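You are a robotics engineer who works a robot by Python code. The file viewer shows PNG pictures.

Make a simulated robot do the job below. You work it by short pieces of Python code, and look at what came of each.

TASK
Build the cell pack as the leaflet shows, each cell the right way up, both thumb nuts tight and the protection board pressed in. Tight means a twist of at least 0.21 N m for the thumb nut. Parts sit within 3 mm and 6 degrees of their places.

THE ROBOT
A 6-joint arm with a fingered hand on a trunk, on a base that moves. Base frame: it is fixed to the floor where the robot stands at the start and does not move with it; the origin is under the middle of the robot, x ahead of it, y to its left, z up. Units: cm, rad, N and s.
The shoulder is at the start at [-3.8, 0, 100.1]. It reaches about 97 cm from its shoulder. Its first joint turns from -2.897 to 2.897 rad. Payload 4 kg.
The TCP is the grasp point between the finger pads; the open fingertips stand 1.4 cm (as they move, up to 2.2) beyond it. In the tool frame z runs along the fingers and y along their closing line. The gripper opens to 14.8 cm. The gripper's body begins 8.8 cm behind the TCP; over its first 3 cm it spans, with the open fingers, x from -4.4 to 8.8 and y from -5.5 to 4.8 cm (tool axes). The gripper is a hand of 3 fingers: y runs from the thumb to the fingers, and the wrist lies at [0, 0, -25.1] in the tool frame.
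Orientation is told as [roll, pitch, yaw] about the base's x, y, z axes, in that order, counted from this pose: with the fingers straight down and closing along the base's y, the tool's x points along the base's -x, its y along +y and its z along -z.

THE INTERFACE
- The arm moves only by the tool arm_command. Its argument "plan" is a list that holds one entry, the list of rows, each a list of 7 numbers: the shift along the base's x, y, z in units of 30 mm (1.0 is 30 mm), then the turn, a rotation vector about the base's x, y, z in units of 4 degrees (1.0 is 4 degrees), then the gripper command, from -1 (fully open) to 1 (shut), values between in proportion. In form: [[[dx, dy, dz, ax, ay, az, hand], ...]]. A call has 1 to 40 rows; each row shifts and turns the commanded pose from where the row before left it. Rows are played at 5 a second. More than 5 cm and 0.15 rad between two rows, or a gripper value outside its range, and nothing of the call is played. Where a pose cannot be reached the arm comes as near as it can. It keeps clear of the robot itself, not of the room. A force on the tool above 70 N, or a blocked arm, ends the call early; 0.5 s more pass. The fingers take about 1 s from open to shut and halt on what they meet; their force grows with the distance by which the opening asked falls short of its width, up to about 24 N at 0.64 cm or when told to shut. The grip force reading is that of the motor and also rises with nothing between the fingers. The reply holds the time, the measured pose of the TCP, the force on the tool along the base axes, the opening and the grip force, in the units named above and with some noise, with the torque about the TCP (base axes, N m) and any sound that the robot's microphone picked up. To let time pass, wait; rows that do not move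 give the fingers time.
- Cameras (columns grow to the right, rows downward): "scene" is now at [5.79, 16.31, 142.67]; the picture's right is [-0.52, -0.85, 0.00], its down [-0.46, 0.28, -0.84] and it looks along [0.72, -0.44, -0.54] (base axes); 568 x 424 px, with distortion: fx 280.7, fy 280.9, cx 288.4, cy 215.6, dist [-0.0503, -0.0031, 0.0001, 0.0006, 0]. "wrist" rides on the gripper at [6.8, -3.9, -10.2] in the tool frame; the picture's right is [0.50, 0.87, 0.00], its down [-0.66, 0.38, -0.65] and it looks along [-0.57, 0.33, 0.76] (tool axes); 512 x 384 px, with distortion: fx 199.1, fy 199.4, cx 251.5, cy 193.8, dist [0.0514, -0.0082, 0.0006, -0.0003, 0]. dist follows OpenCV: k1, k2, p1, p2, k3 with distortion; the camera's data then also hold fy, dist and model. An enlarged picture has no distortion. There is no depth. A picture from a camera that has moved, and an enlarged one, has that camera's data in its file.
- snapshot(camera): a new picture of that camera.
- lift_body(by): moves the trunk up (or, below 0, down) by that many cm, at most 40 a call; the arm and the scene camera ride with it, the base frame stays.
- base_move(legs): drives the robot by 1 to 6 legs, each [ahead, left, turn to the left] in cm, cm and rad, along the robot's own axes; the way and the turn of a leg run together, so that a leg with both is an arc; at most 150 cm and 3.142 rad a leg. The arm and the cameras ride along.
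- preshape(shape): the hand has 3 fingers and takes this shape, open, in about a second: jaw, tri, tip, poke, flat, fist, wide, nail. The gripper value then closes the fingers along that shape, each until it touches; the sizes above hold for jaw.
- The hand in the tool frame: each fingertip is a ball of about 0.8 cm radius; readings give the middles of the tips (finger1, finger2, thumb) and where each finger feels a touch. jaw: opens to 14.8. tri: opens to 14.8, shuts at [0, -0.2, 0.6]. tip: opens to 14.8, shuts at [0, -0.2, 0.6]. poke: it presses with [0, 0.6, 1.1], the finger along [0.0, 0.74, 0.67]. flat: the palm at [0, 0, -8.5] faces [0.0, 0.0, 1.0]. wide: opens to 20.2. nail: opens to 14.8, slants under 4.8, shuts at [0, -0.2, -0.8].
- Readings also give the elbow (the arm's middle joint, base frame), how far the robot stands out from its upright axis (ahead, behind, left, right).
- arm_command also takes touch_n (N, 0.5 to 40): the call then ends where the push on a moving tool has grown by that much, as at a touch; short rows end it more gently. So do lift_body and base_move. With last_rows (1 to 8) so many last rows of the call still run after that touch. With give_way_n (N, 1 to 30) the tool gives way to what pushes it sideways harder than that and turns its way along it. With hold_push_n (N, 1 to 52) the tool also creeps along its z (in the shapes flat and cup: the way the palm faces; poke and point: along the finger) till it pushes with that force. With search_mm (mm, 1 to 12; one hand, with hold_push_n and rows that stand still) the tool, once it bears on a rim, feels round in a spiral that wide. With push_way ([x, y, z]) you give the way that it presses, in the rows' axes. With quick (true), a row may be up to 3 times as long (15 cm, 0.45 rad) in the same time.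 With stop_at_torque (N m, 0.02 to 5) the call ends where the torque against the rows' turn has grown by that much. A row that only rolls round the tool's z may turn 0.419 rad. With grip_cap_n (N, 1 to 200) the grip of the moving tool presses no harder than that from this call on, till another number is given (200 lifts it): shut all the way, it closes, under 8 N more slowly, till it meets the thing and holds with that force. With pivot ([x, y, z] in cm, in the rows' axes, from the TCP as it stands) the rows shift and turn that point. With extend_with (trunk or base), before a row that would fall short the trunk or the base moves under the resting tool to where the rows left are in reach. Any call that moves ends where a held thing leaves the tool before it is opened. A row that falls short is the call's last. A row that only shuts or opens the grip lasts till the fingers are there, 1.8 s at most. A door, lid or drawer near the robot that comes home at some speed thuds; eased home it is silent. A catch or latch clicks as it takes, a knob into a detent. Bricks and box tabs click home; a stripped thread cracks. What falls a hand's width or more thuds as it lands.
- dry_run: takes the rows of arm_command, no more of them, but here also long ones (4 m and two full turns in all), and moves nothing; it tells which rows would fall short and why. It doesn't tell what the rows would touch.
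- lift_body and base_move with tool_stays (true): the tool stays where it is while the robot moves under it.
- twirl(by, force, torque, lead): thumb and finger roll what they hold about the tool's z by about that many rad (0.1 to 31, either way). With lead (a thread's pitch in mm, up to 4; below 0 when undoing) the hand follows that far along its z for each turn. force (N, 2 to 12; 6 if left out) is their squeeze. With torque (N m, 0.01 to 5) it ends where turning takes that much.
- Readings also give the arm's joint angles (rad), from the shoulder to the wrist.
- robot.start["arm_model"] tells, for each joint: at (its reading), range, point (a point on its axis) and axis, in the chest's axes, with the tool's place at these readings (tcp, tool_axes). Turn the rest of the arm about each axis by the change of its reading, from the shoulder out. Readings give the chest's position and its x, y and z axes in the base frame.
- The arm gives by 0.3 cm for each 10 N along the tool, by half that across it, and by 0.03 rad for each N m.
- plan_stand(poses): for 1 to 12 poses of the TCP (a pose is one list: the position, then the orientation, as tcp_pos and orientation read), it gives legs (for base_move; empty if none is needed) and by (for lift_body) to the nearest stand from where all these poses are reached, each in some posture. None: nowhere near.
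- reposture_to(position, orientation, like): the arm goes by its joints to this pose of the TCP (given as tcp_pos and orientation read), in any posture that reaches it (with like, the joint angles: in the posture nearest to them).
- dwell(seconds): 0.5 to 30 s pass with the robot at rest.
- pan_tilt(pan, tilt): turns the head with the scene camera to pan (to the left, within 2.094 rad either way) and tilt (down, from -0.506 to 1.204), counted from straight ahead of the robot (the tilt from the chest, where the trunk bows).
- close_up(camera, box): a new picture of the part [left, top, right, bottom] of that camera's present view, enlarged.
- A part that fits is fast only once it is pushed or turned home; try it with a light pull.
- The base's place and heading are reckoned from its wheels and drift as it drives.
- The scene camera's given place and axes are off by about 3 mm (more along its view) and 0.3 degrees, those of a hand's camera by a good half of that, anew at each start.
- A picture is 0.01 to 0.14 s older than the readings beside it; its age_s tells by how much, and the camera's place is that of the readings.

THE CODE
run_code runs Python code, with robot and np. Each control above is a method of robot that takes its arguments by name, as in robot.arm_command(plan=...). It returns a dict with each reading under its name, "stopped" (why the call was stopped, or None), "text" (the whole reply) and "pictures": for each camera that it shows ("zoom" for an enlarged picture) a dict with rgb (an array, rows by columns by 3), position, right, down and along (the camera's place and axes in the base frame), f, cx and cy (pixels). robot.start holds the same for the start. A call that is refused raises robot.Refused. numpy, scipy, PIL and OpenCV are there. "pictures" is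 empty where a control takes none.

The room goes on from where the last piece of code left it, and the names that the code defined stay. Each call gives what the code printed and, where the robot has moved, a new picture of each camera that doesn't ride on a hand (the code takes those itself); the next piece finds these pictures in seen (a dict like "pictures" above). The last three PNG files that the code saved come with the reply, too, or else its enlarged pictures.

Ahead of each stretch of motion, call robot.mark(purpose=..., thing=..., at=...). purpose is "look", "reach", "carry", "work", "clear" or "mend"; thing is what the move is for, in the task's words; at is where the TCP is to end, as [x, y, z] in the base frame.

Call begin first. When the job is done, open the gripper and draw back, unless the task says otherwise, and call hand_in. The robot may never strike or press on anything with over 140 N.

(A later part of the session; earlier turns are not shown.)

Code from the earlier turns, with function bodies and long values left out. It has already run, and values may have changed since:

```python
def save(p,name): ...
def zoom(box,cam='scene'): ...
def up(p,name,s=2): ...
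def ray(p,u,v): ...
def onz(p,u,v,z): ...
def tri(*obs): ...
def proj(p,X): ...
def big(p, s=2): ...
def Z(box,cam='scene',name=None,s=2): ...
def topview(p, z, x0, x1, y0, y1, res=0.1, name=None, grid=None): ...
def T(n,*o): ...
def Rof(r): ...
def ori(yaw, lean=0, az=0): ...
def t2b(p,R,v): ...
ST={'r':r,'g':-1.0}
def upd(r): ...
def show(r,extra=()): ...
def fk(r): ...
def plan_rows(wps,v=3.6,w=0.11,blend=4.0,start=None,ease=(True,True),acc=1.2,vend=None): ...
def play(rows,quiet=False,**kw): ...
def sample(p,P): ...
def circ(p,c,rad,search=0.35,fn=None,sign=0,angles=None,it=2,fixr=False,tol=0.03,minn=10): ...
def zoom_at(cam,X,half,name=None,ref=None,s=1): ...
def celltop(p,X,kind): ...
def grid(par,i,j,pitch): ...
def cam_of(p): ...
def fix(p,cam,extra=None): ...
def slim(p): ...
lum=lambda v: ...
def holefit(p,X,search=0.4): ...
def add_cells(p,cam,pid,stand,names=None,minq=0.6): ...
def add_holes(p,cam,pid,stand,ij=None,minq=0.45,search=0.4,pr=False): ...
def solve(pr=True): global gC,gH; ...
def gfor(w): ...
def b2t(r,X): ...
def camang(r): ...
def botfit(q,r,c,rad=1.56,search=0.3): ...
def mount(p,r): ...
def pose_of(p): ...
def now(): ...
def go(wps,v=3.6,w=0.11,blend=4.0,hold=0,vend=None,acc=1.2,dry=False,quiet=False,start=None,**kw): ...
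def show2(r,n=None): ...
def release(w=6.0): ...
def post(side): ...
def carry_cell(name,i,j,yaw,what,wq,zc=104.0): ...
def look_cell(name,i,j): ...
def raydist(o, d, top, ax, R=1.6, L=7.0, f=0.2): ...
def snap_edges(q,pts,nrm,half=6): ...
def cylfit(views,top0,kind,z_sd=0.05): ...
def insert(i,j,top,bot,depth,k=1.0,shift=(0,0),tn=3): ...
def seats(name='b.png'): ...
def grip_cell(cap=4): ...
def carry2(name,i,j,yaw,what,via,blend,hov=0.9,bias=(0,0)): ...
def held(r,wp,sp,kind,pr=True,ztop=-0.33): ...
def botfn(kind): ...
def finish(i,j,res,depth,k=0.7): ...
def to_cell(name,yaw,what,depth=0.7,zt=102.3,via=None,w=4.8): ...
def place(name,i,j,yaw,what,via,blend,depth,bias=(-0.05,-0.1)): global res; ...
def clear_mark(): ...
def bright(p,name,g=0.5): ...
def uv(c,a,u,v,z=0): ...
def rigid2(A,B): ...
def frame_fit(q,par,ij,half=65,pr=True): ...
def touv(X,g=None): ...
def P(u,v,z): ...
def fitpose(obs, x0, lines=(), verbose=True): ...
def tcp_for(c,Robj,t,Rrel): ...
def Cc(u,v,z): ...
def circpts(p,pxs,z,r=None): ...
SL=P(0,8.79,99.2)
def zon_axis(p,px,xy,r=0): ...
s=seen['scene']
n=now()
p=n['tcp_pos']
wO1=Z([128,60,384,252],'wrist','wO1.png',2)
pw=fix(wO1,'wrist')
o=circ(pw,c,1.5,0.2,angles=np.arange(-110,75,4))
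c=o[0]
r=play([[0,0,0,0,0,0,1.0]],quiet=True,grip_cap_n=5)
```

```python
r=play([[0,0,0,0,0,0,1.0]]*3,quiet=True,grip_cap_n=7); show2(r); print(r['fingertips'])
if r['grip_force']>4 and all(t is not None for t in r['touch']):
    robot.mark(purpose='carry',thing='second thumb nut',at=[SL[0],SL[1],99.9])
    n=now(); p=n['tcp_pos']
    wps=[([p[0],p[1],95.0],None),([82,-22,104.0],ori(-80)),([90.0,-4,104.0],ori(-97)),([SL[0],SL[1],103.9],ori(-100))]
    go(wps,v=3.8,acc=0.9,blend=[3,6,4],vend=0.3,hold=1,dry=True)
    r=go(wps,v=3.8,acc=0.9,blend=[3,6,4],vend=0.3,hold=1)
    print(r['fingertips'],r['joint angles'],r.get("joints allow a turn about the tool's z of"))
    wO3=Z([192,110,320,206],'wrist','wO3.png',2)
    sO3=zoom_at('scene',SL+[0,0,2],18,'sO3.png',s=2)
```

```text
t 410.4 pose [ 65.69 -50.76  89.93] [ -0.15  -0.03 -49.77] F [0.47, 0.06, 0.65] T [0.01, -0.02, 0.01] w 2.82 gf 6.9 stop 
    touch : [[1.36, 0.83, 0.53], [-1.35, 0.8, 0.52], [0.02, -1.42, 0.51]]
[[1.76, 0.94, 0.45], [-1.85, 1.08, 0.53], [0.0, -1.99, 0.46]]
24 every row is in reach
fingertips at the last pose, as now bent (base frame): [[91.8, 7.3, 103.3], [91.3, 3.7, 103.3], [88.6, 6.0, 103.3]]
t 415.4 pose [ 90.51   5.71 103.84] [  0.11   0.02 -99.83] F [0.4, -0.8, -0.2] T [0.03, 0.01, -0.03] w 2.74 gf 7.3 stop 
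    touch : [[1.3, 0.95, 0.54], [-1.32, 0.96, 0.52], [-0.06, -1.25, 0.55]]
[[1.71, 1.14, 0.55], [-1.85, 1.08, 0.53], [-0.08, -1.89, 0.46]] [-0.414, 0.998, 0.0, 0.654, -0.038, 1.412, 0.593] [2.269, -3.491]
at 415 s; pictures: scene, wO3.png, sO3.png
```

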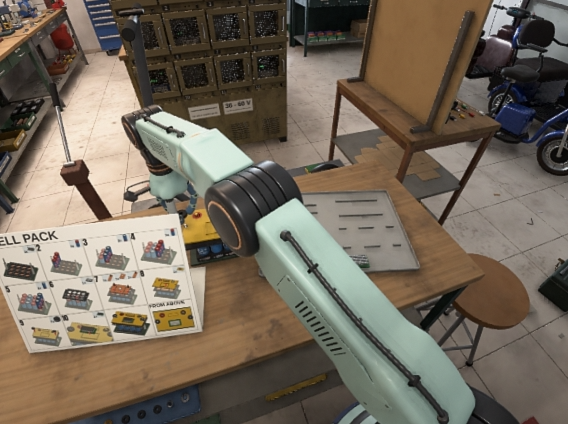

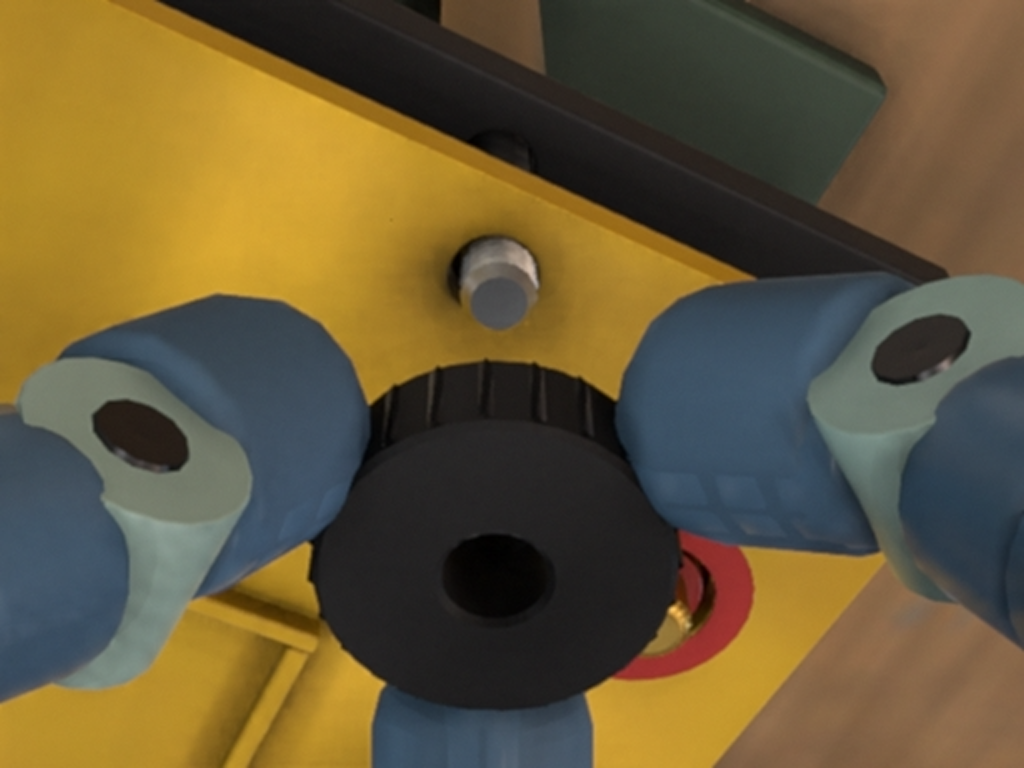

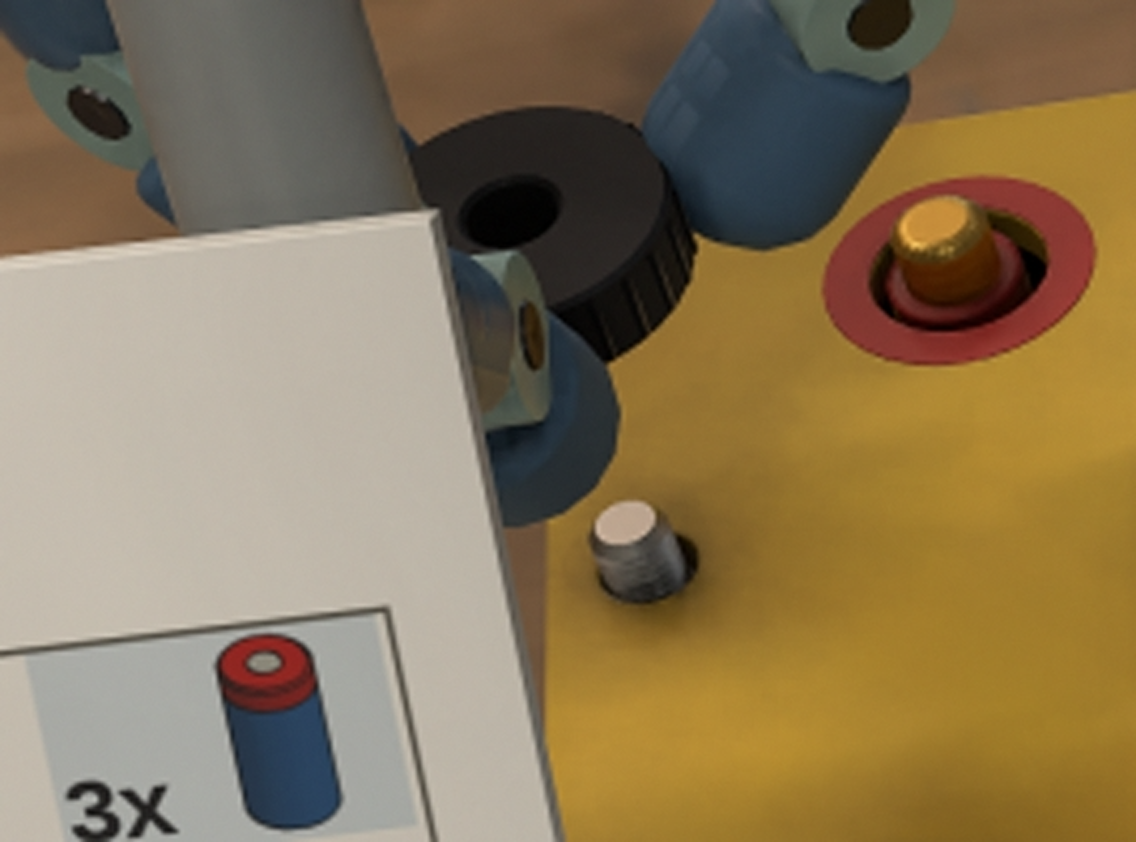

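```python
pw=fix(wO3,'wrist'); ps=fix(sO3,'scene'); n=now(); p=n['tcp_pos']
Xs,e=tri((pw,499,303),(ps,625,522)); print('stud',Xs,e)
Xn,e=tri((pw,498,579),(ps,510,210)); print('nut',Xn,e,b2t(n,Xn))
Xh,e=tri((pw,494,273),(ps,648,567)); print('hole',Xh,e)
dn=Xn-p; tgt=np.r_[Xs[:2]-dn[:2],101.0]; print(tgt)
r=go([(tgt,ori(-95))],v=1.2,acc=0.5,vend=0.3,hold=1,start=n)
wO4=Z([192,110,320,206],'wrist','wO4.png',2)
sO4=zoom_at('scene',SL+[0,0,1],18,'sO4.png',s=2)
```

```text
stud [90.72  5.73 99.09] [0.02136214255495151, 0.02136214255495774]
nut [ 90.68   5.63 103.62] [0.009546882270927398, 0.009546882270921755] [-0.06  0.18  0.21]
hole [90.69  5.69 98.4 ] [0.03476233949934511, 0.03476233949933972]
[ 90.55   5.82 101.  ]
t 416.7 pose [ 90.64   5.83 100.99] [  0.03  -0.17 -95.5 ] F [0.8, -0.4, -0.1] T [0.01, -0.01, 0.03] w 2.74 gf 7.1 stop 
    touch : [[1.31, 0.87, 0.53], [-1.29, 0.93, 0.57], [0.08, -1.26, 0.48]]
at 417 s; pictures: scene, wO4.png, sO4.png
```

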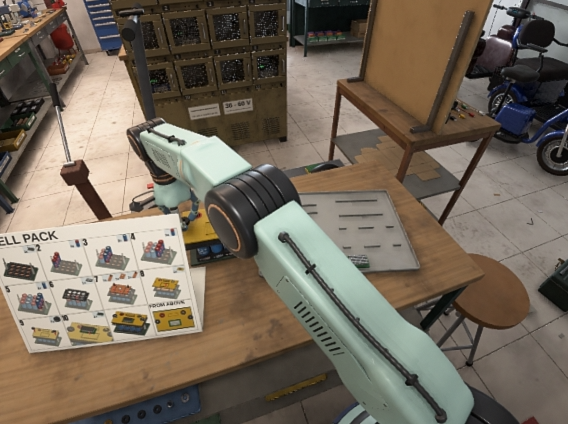

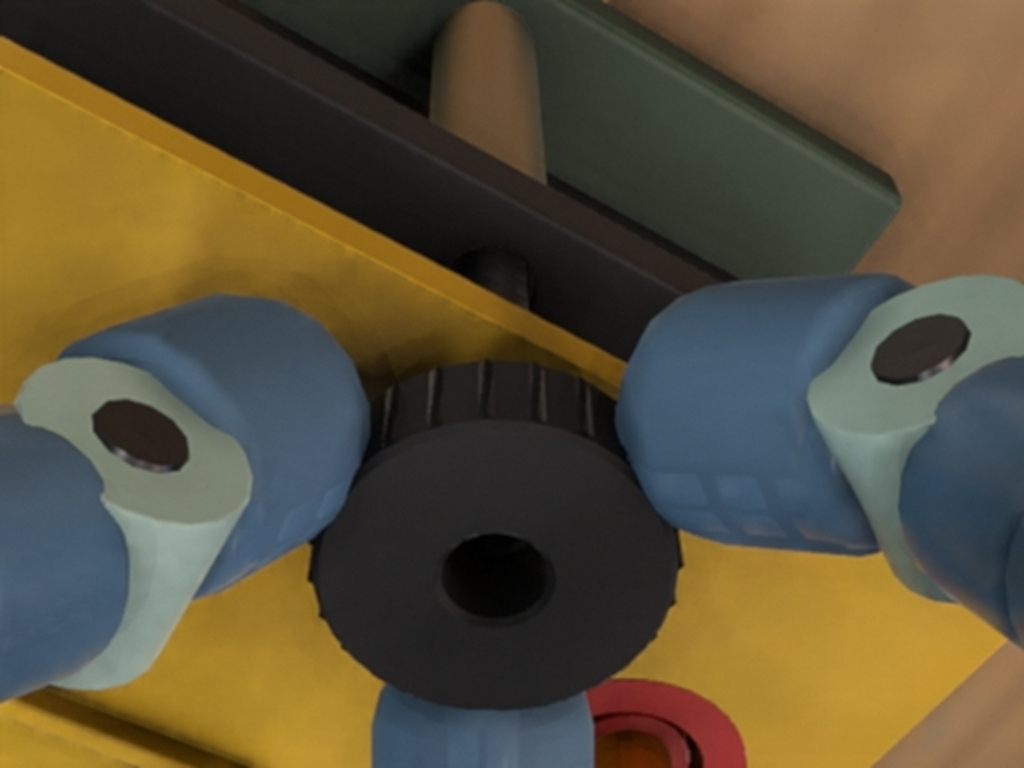

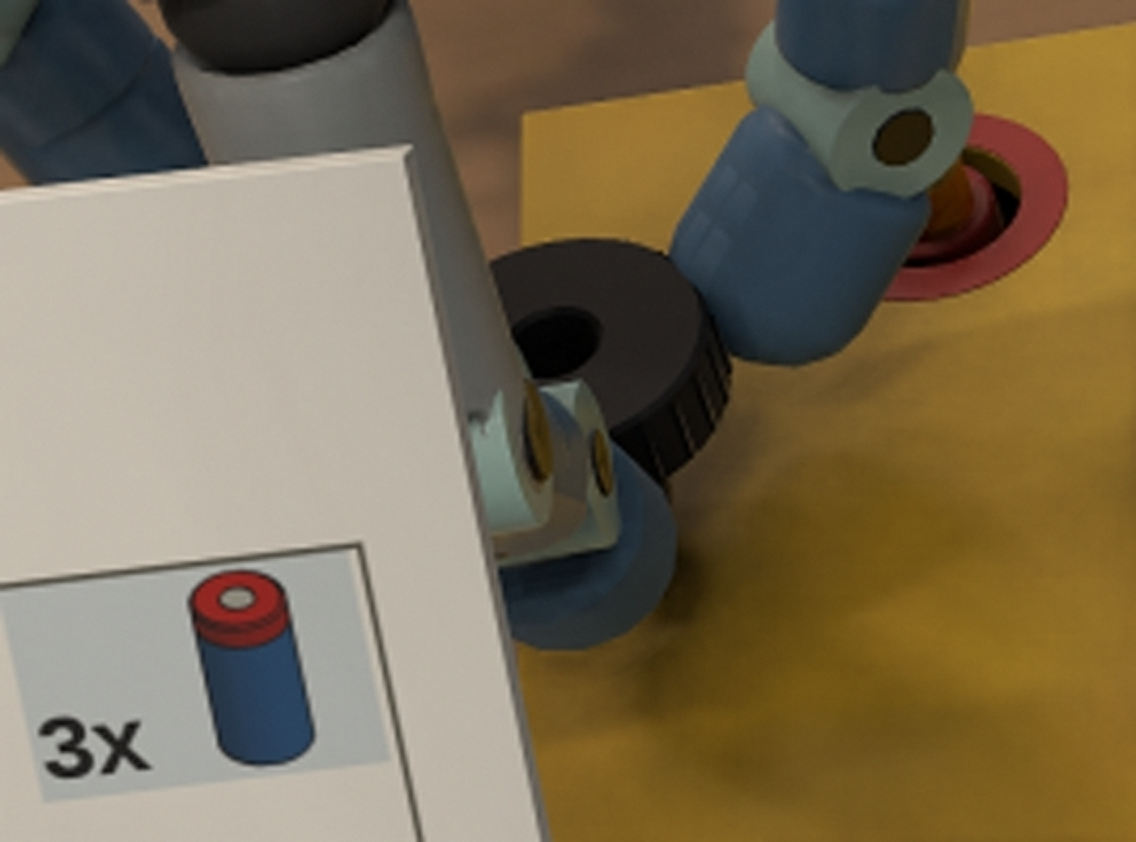

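```python
pw4=fix(wO4,'wrist'); ps4=fix(sO4,'scene'); n=now(); p=n['tcp_pos']
X4,e=tri((pw4,498,579),(ps4,553,343)); print('nut',X4,e,'stud',Xs, 'scene only',onz(ps4,553,343,p[2]-0.21))
print('base corner now/before',onz(pw4,901,200,88.9),onz(pw,886,91,88.9))
```

```text
nut [ 90.82   5.73 100.73] [0.0007469554850488092, 0.000746955485053932] stud [90.72  5.73 99.09] scene only [ 90.76   5.72 100.78]
base corner now/before [97.24  6.31 88.9 ] [97.21  6.3  88.9 ]
at 417 s; pictures: none, as the robot has not moved
```

```python
n=now(); p=n['tcp_pos']
r=go([(p+[-0.05,0.01,-0.35],None),(p+[-0.05,0.01,-1.5],None)],v=0.22,acc=0.22,blend=0.05,touch_n=3.5,start=n)
print(r['fingertips'])
wO5=Z([192,110,320,206],'wrist','wO5.png',2)
sO5=zoom_at('scene',P(0,0,97),40,'sO5.png',s=2)
```

```text
t 418.9 pose [90.52  5.76 99.97] [  0.09  -0.12 -95.55] F [0.7, -0.6, 1.4] T [-0.03, 0.0, -0.01] w 2.71 gf 7.4 stop stopped in row 8: the force on the tool changed by as much as was asked; the commanded pos
    touch : [[1.2, 0.82, 0.51], [-1.25, 0.87, 0.59], [-0.02, -1.31, 0.48]]
[[1.87, 1.12, 0.46], [-1.85, 1.08, 0.53], [-0.08, -1.89, 0.46]]
at 419 s; pictures: scene, wO5.png, sO5.png
```

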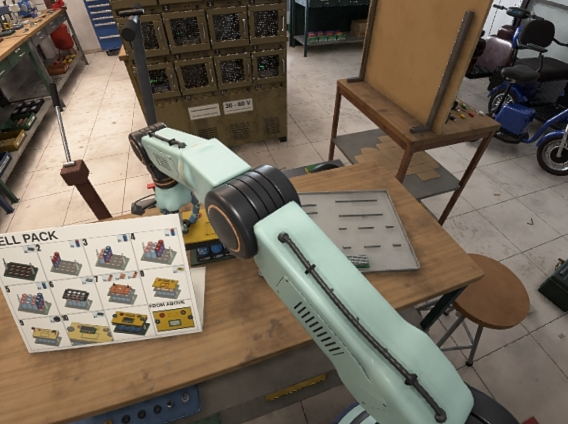

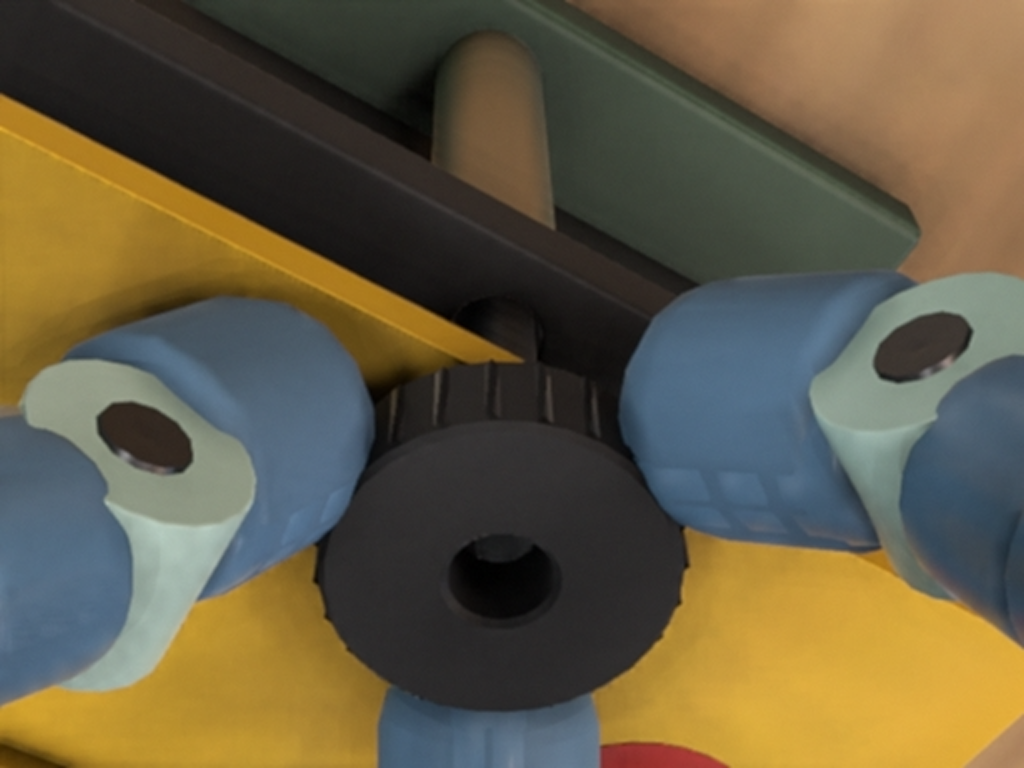

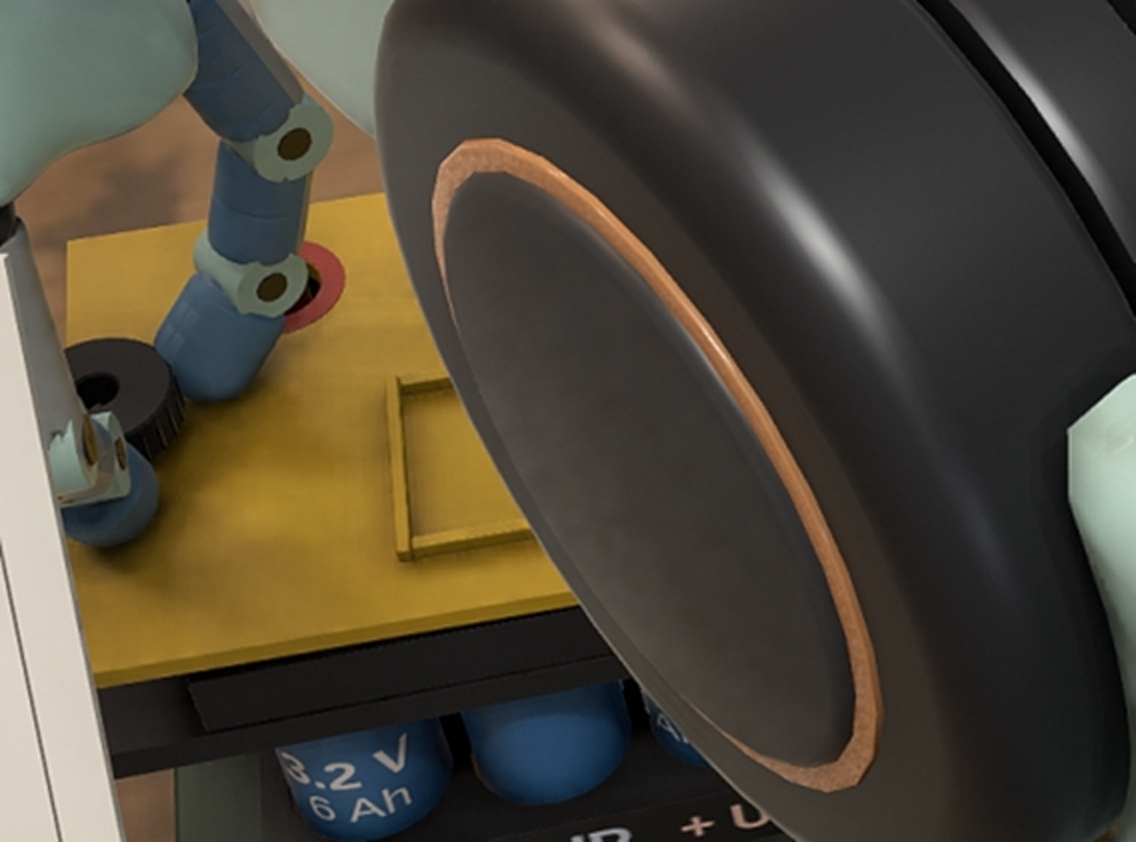

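```python
n=now(); p=n['tcp_pos']
robot.mark(purpose='work',thing='second thumb nut',at=[p[0],p[1],99.55])
r=upd(robot.twirl(by=12.6,force=6,torque=0.27,lead=0.9)); print(r['text']); print(now())
wO6=Z([192,110,320,206],'wrist','wO6.png',2)
sO6=zoom_at('scene',P(0,0,97),40,'sO6.png',s=2)
```

```text
clock: 466.9
tcp_pos: [90.67, 5.64, 99.75]
orientation: [-0.005, -0.004, -1.708]
ft_force: [-0.6, -0.6, 3.3]
mean force: [0.06, -0.23, 0.33]
ft_torque: [-0.03, 0.04, 0.04]
width: 3.69
grip_force: 0.1
shape: tip
fingertips: [[2.36, 1.28, 0.6], [-2.25, 1.29, 0.6], [-0.03, -2.55, 0.63]]
touch: [-, [-2.14, 1.28, 1.47], [0.01, -2.79, 1.46]]
joint angles: [-0.41, 1.042, 0.0, 0.684, -0.035, 1.346, 0.559]
elbow: [59.2, -8.2, 129.03]
trunk travel left (down, up): [-30.8, 0.9]
robot x, y, heading: [27.8, -22.09, 0.006]
stands out: [68.3, 26.0, 37.4, 26.0]
chest position: [23.69, -21.96, 116.38]
chest axes: [[0.9964, 0.0037, -0.0845], [-0.0037, 1.0, 0.0], [0.0845, 0.0003, 0.9964]]
head pan, tilt: [-0.351, 0.801]
fingers rolled: 12.601
strokes: 6
{'tcp_pos': array([90.63,  5.72, 99.67]), 'orientation': array([-0.  , -0.  , -1.71])}
at 467 s; pictures: scene, wO6.png, sO6.png
```

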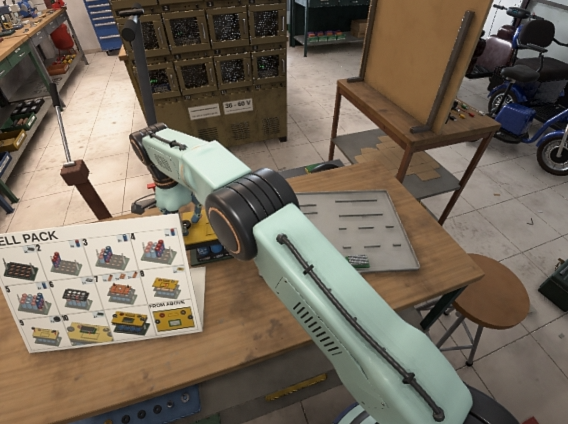

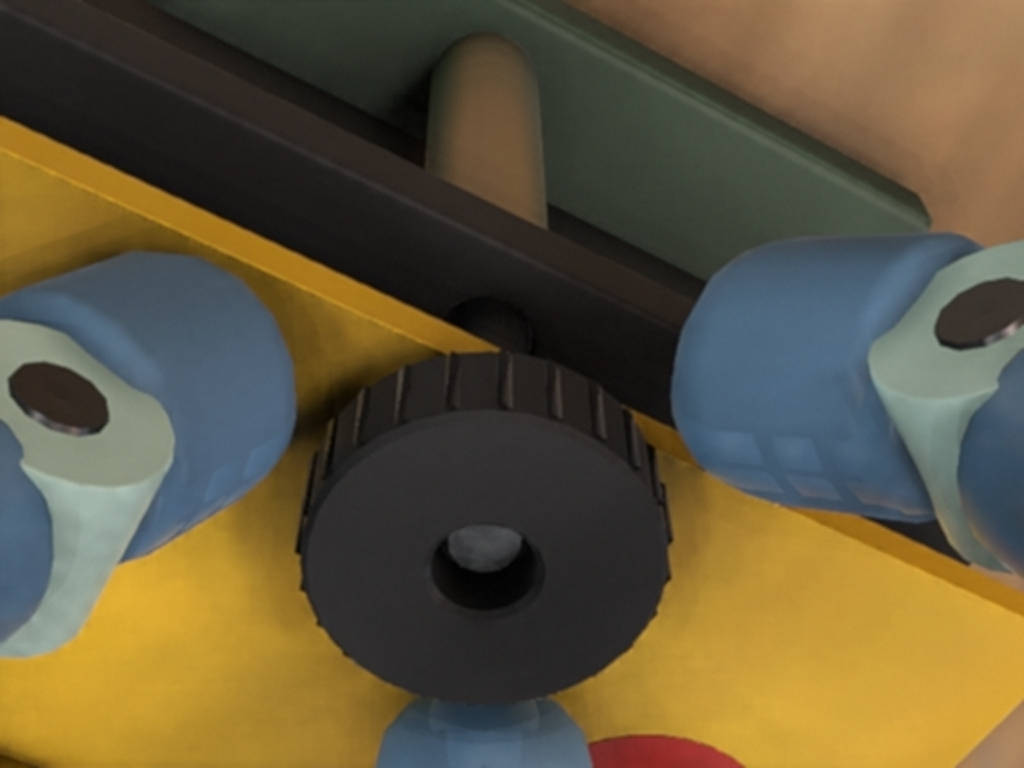

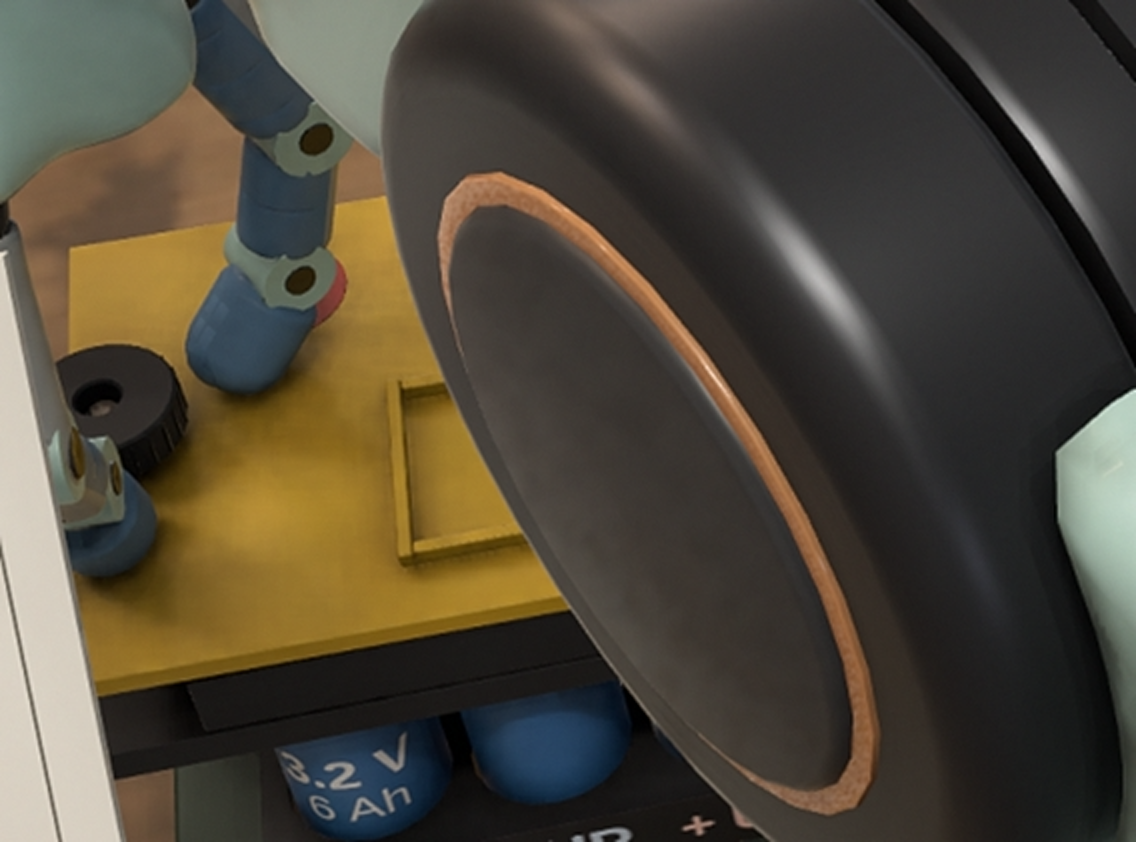

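```python
r=upd(robot.twirl(by=21,force=8,torque=0.28,lead=0.7)); print(r['text']); print(r['stopped'],now())
wO7=Z([192,110,320,206],'wrist','wO7.png',2)
sO7=zoom_at('scene',P(0,0,97),40,'sO7.png',s=2)
```

```text
clock: 534.6
tcp_pos: [90.63, 6.04, 99.5]
orientation: [-0.001, -0.012, -2.574]
ft_force: [-0.4, 1.0, -0.2]
mean force: [0.09, -0.06, 0.07]
ft_torque: [-0.02, 0.02, 0.01]
width: 3.68
grip_force: 0.1
shape: tip
fingertips: [[2.36, 1.28, 0.6], [-2.25, 1.29, 0.6], [-0.03, -2.55, 0.63]]
joint angles: [-0.41, 1.054, 0.0, 0.665, -0.035, 1.358, 1.424]
elbow: [59.65, -8.07, 128.54]
trunk travel left (down, up): [-30.8, 0.9]
robot x, y, heading: [27.8, -22.09, 0.006]
stands out: [69.8, 26.0, 37.4, 26.0]
chest position: [23.69, -21.96, 116.38]
chest axes: [[0.9964, 0.0037, -0.0845], [-0.0037, 1.0, 0.0], [0.0845, 0.0003, 0.9964]]
head pan, tilt: [-0.351, 0.801]
fingers rolled: 13.579
strokes: 9
stopped: the twist at the wrist rose to the torque asked for
the twist at the wrist rose to the torque asked for {'tcp_pos': array([90.77,  5.81, 99.47]), 'orientation': array([-0.  , -0.01, -2.57])}
at 535 s; pictures: scene, wO7.png, sO7.png
```

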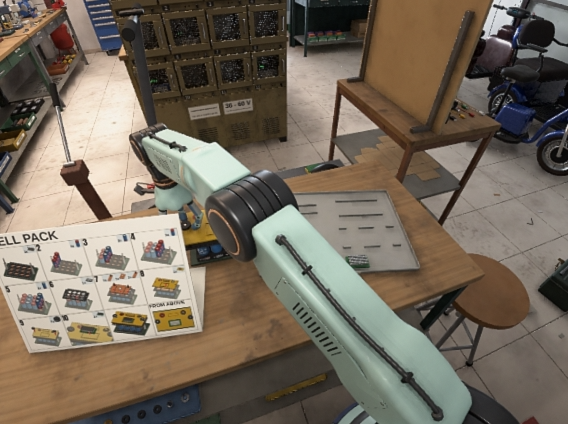

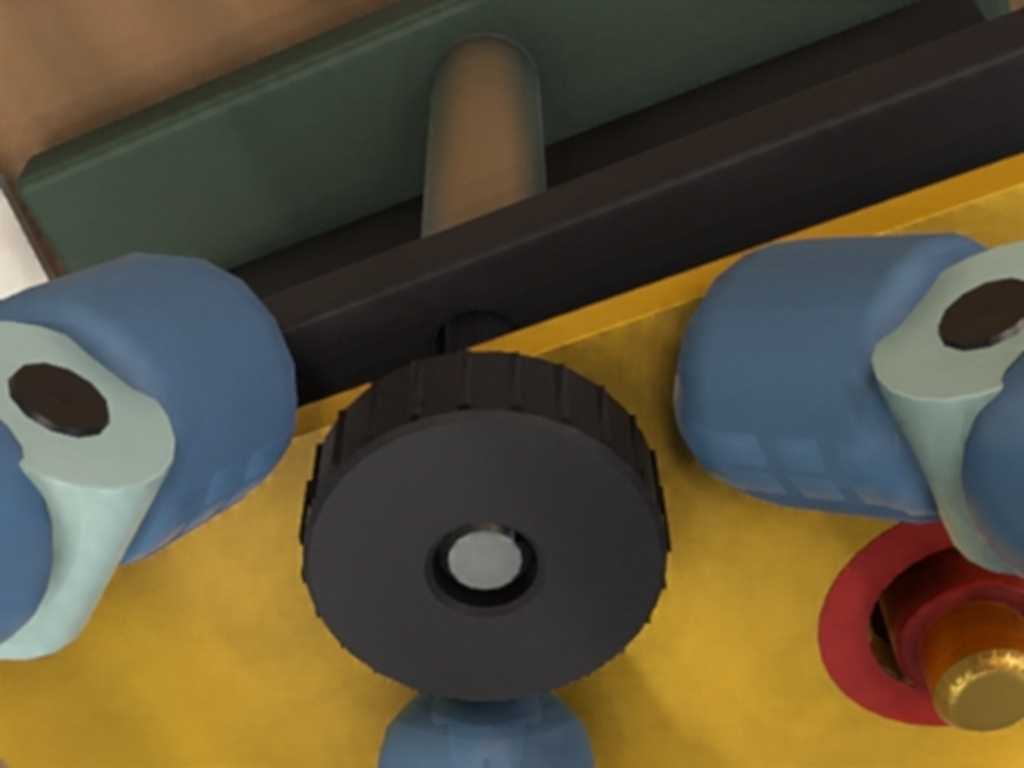

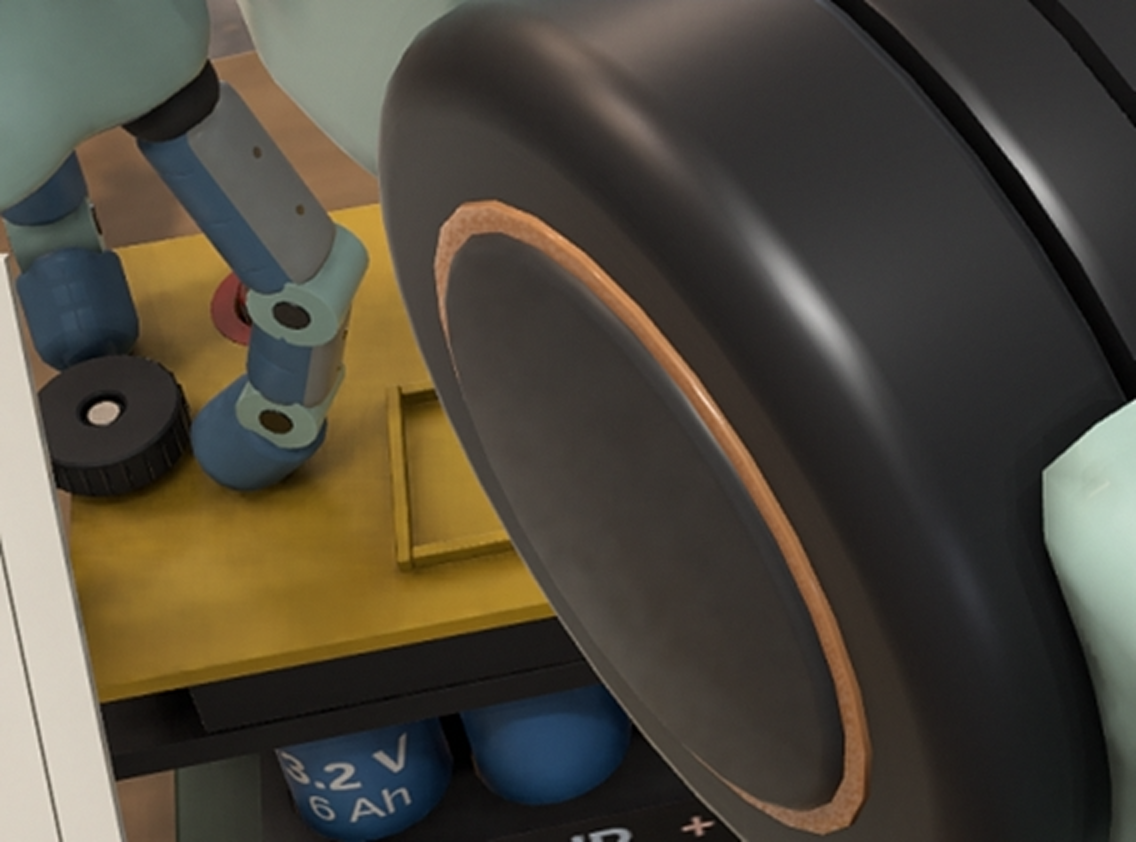

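```python
def meanT(k=4,g=None):
    T=[];Fs=[]
    for i in range(k):
        r=play([[0,0,0,0,0,0,ST['g'] if g is None else g]],quiet=True); T.append(r['ft_torque']); Fs.append(r['ft_force'])
    return np.mean(T,0),np.mean(Fs,0),r
ST['g']=gfor(3.68)
r=play([[-0.03,0.015,0,0,0,0,1.0]]+[[0,0,0,0,0,0,1.0]]*3,quiet=True,grip_cap_n=20); show2(r); print(r['fingertips'])
wa=Z([192,110,320,206],'wrist','wa.png',2); y0=np.degrees(now()['orientation'][2])
r=play([[0,0,0,0,0,-0.4,1.0]]*16,quiet=True,stop_at_torque=0.29); show2(r); print(r['fingertips'])
T,Fm,r=meanT(); print(T,Fm,np.degrees(now()['orientation'][2])-y0)
wb=Z([192,110,320,206],'wrist','wb.png',2)
```

```text
t 536.4 pose [90.51  5.78 99.55] [  -0.13   -0.66 -147.48] F [-0.32, -0.92, 0.19] T [-0.03, -0.03, 0.01] w 2.63 gf 19.9 stop 
    touch : [[1.38, 0.84, 0.5], [-1.3, 0.77, 0.64], [0.01, -1.45, 0.53]]
[[1.82, 0.98, 0.55], [-1.78, 0.92, 0.65], [0.02, -1.84, 0.51]]
t 539.7 pose [90.58  5.84 99.49] [   0.06   -0.57 -158.59] F [-0.6, -0.1, 0.4] T [0.02, -0.02, 0.29] w 2.57 gf 19.7 stop stopped in row 8: the torque grew by the amount asked; the commanded pose is now the measu
    touch : [[1.51, 0.67, 0.51], [-1.03, 0.86, 0.46], [0.16, -1.48, 0.59]]
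[[1.97, 0.96, 0.59], [-1.59, 1.05, 0.51], [0.02, -1.84, 0.51]]
[-0.   -0.01  0.33] [-0.45 -1.02  0.05] -11.026862115978844
at 541 s; pictures: scene, wa.png, wb.png
```

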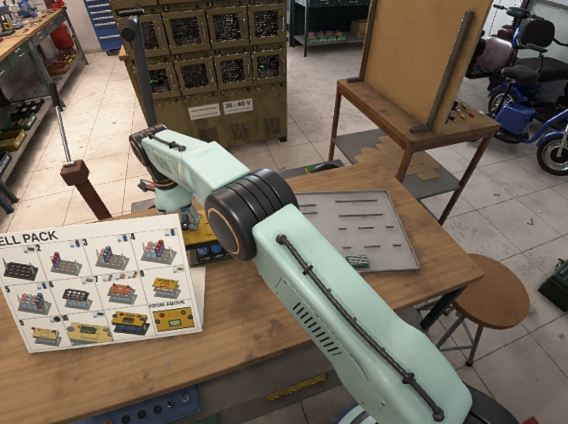

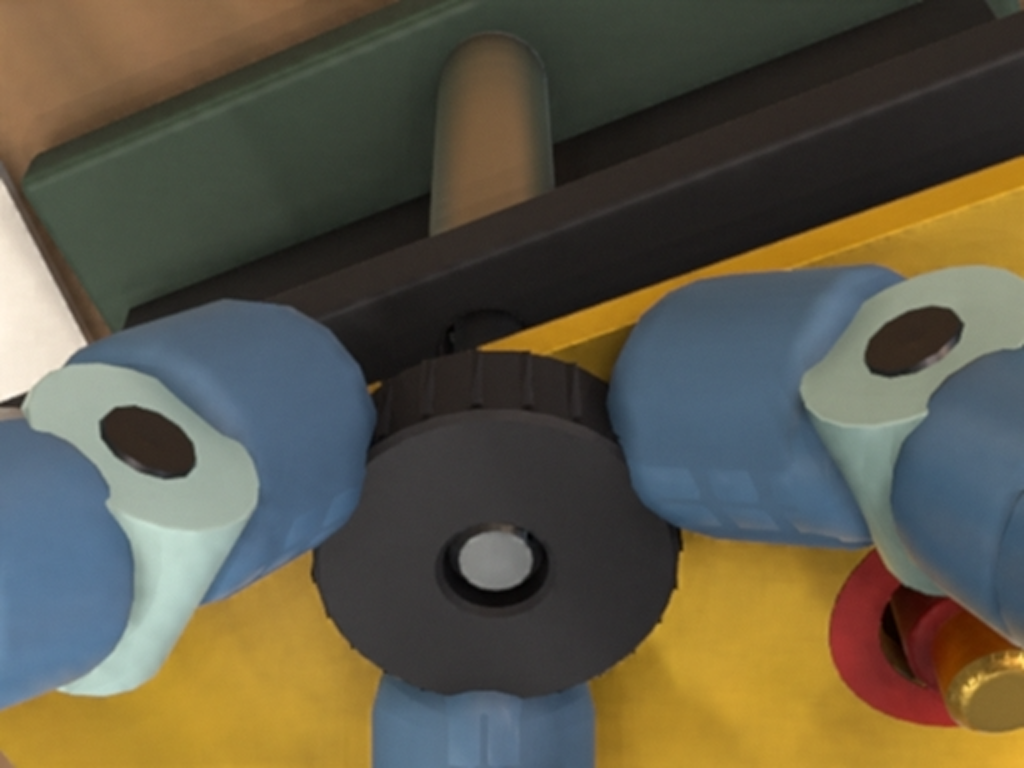

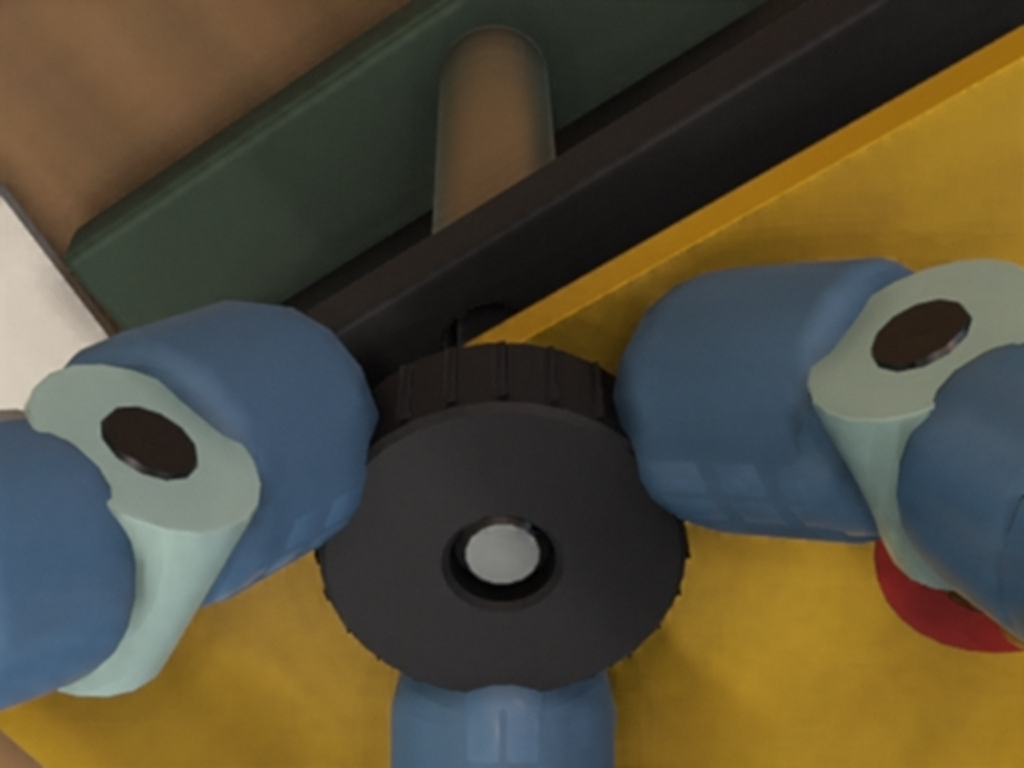

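```python
n=now(); p=n['tcp_pos']
robot.mark(purpose='clear',thing='second thumb nut',at=[p[0],p[1],102.3])
r=play([[0,0,0.02,0,0,0,gfor(4.0)]],quiet=True); show2(r); print(r['fingertips'])
n=now(); p=n['tcp_pos']
robot.mark(purpose='reach',thing='first thumb nut',at=[88.95,-11.8,99.5])
r=go([([p[0],p[1],102.6],None),([88.95,-11.8,102.6],ori(-55)),([88.95,-11.8,101.2],ori(-55))],v=3.0,w=0.14,acc=0.9,blend=[1.0,0.7],vend=0.3)
print(r['fingertips'])
wQ1=Z([192,110,320,206],'wrist','wQ1.png',2)
sQ1=zoom_at('scene',P(0,0,97),40,'sQ1.png',s=2)
```

```text
t 542.1 pose [90.57  5.94 99.59] [   0.03   -0.65 -159.16] F [-0.9, 0.1, 0.8] T [0.0, 0.04, 0.0] w 4.19 gf 0.2 stop 
[[2.57, 1.48, 0.61], [-2.38, 1.37, 0.56], [0.0, -2.7, 0.47]]
t 546.1 pose [ 88.85 -11.89 101.08] [  0.01   0.06 -55.  ] F [0.7, -0.4, -0.3] T [-0.01, 0.03, -0.03] w 4.09 gf 0.2 stop 
[[2.42, 1.44, 0.59], [-2.38, 1.37, 0.56], [0.0, -2.7, 0.47]]
at 546 s; pictures: scene, wQ1.png, sQ1.png
```

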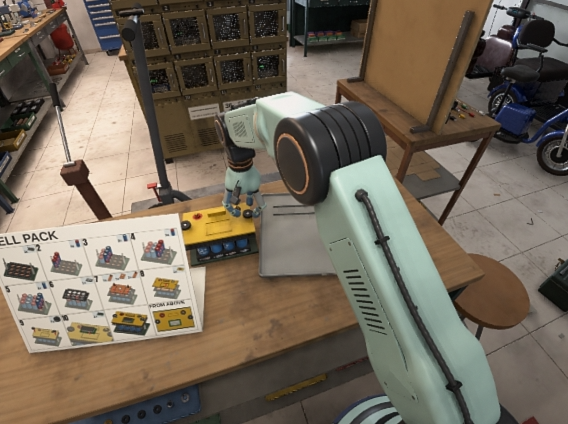

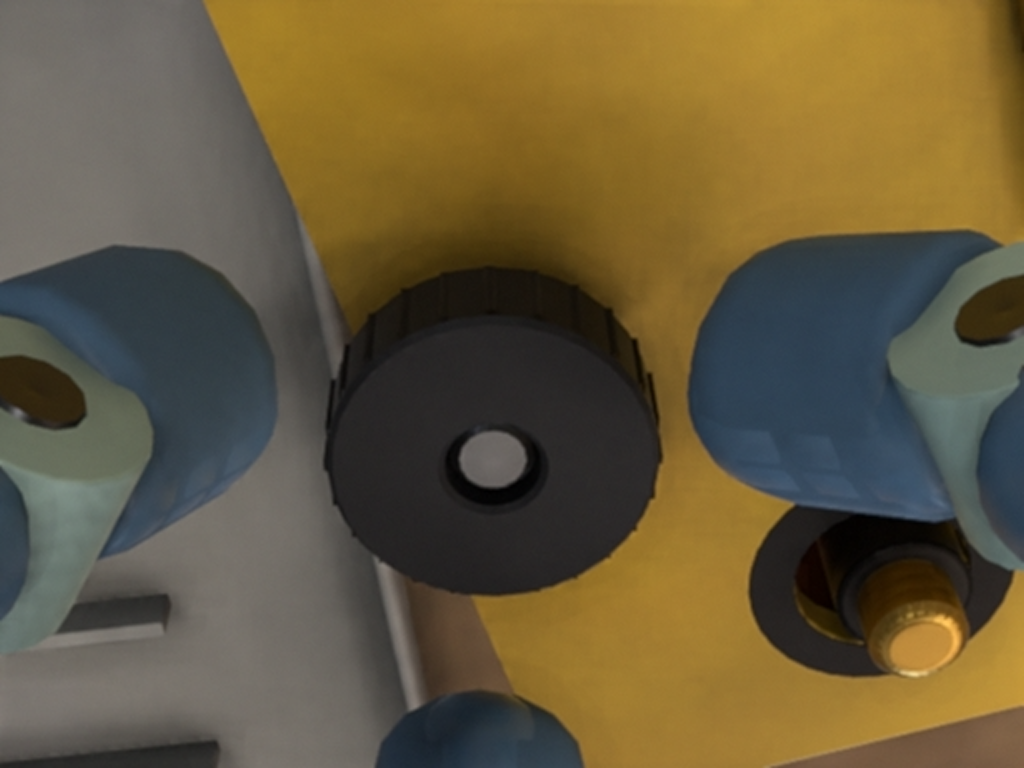

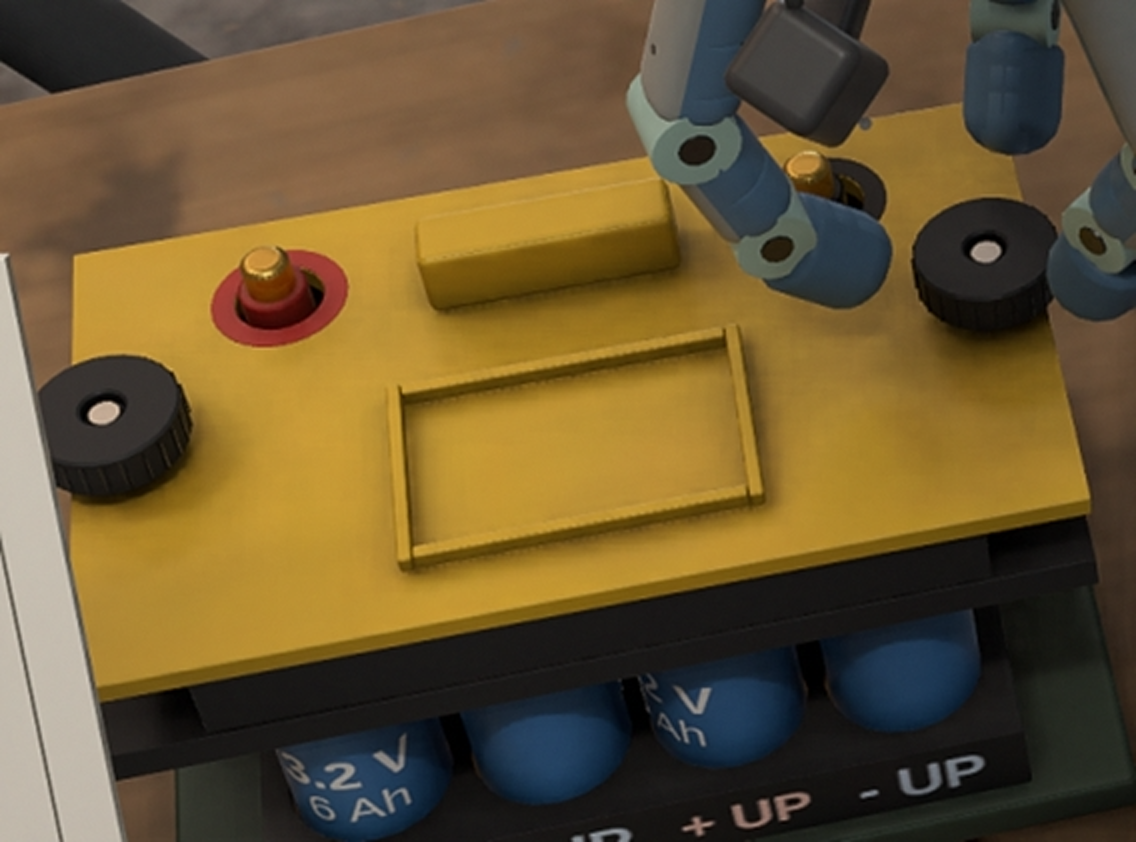

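```python
n=now(); p=n['tcp_pos']; Xs=onz(fix(wQ1,'wrist'),494,459,99.2); off=t2b([0,0,0],Rof(n),np.array([-0.02,0.08,0])); print(Xs,off)
tgt=np.r_[Xs[:2]-off[:2],99.52]
r=go([(tgt,None)],v=0.7,acc=0.4,vend=0.2,start=n)
robot.mark(purpose='work',thing='first thumb nut',at=list(tgt))
r=play([[0,0,0,0,0,0,1.0]]*4,quiet=True,grip_cap_n=20); show2(r); print(r['fingertips'])
wa=Z([192,110,320,206],'wrist','wa.png',2); y0=np.degrees(now()['orientation'][2])
r=play([[0,0,0,0,0,-1.5,1.0]]*7+[[0,0,0,0,0,-0.8,1.0]]*6+[[0,0,0,0,0,-0.45,1.0]]*25,quiet=True,stop_at_torque=0.29); show2(r); print(r['fingertips'])
T,Fm,r=meanT(); print(T,Fm,np.degrees(now()['orientation'][2])-y0)
wb=Z([192,110,320,206],'wrist','wb.png',2)
sQ2=zoom_at('scene',P(0,0,97),40,'sQ2.png',s=2)
```

```text
[ 88.94 -11.81  99.2 ] [ 0.08  0.03 -0.  ]
t 547.2 pose [ 89.   -11.78  99.62] [ -0.09   0.13 -55.14] F [-0.5, -0.4, 1.1] T [-0.01, -0.01, 0.05] w 4.09 gf 0.2 stop 
t 549.1 pose [ 88.96 -11.8   99.62] [  0.11   0.   -55.16] F [0.02, -0.01, 0.29] T [0.0, 0.01, 0.02] w 2.42 gf 18.2 stop 
    touch : [[1.3, 0.77, 0.6], [-1.35, 0.83, 0.61], [-0.03, -1.32, 0.51]]
[[1.89, 1.04, 0.67], [-1.81, 0.98, 0.68], [-0.01, -1.81, 0.5]]
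t 551.5 pose [ 88.9  -11.85  99.57] [  0.08   0.16 -86.56] F [-0.7, 1.0, 0.5] T [0.01, 0.0, 0.32] w 2.43 gf 19.8 stop stopped in row 6: the torque grew by the amount asked; the commanded pose is now the measu
    touch : [[1.41, 0.86, 0.58], [-1.17, 0.87, 0.63], [0.14, -1.34, 0.47]]
[[1.9, 0.89, 0.58], [-1.55, 1.07, 0.63], [-0.01, -1.81, 0.5]]
[ 0.02 -0.03  0.33] [-1.12  1.62  0.07] -31.325694330662976
at 553 s; pictures: scene, wa.png, wb.png, sQ2.png
```

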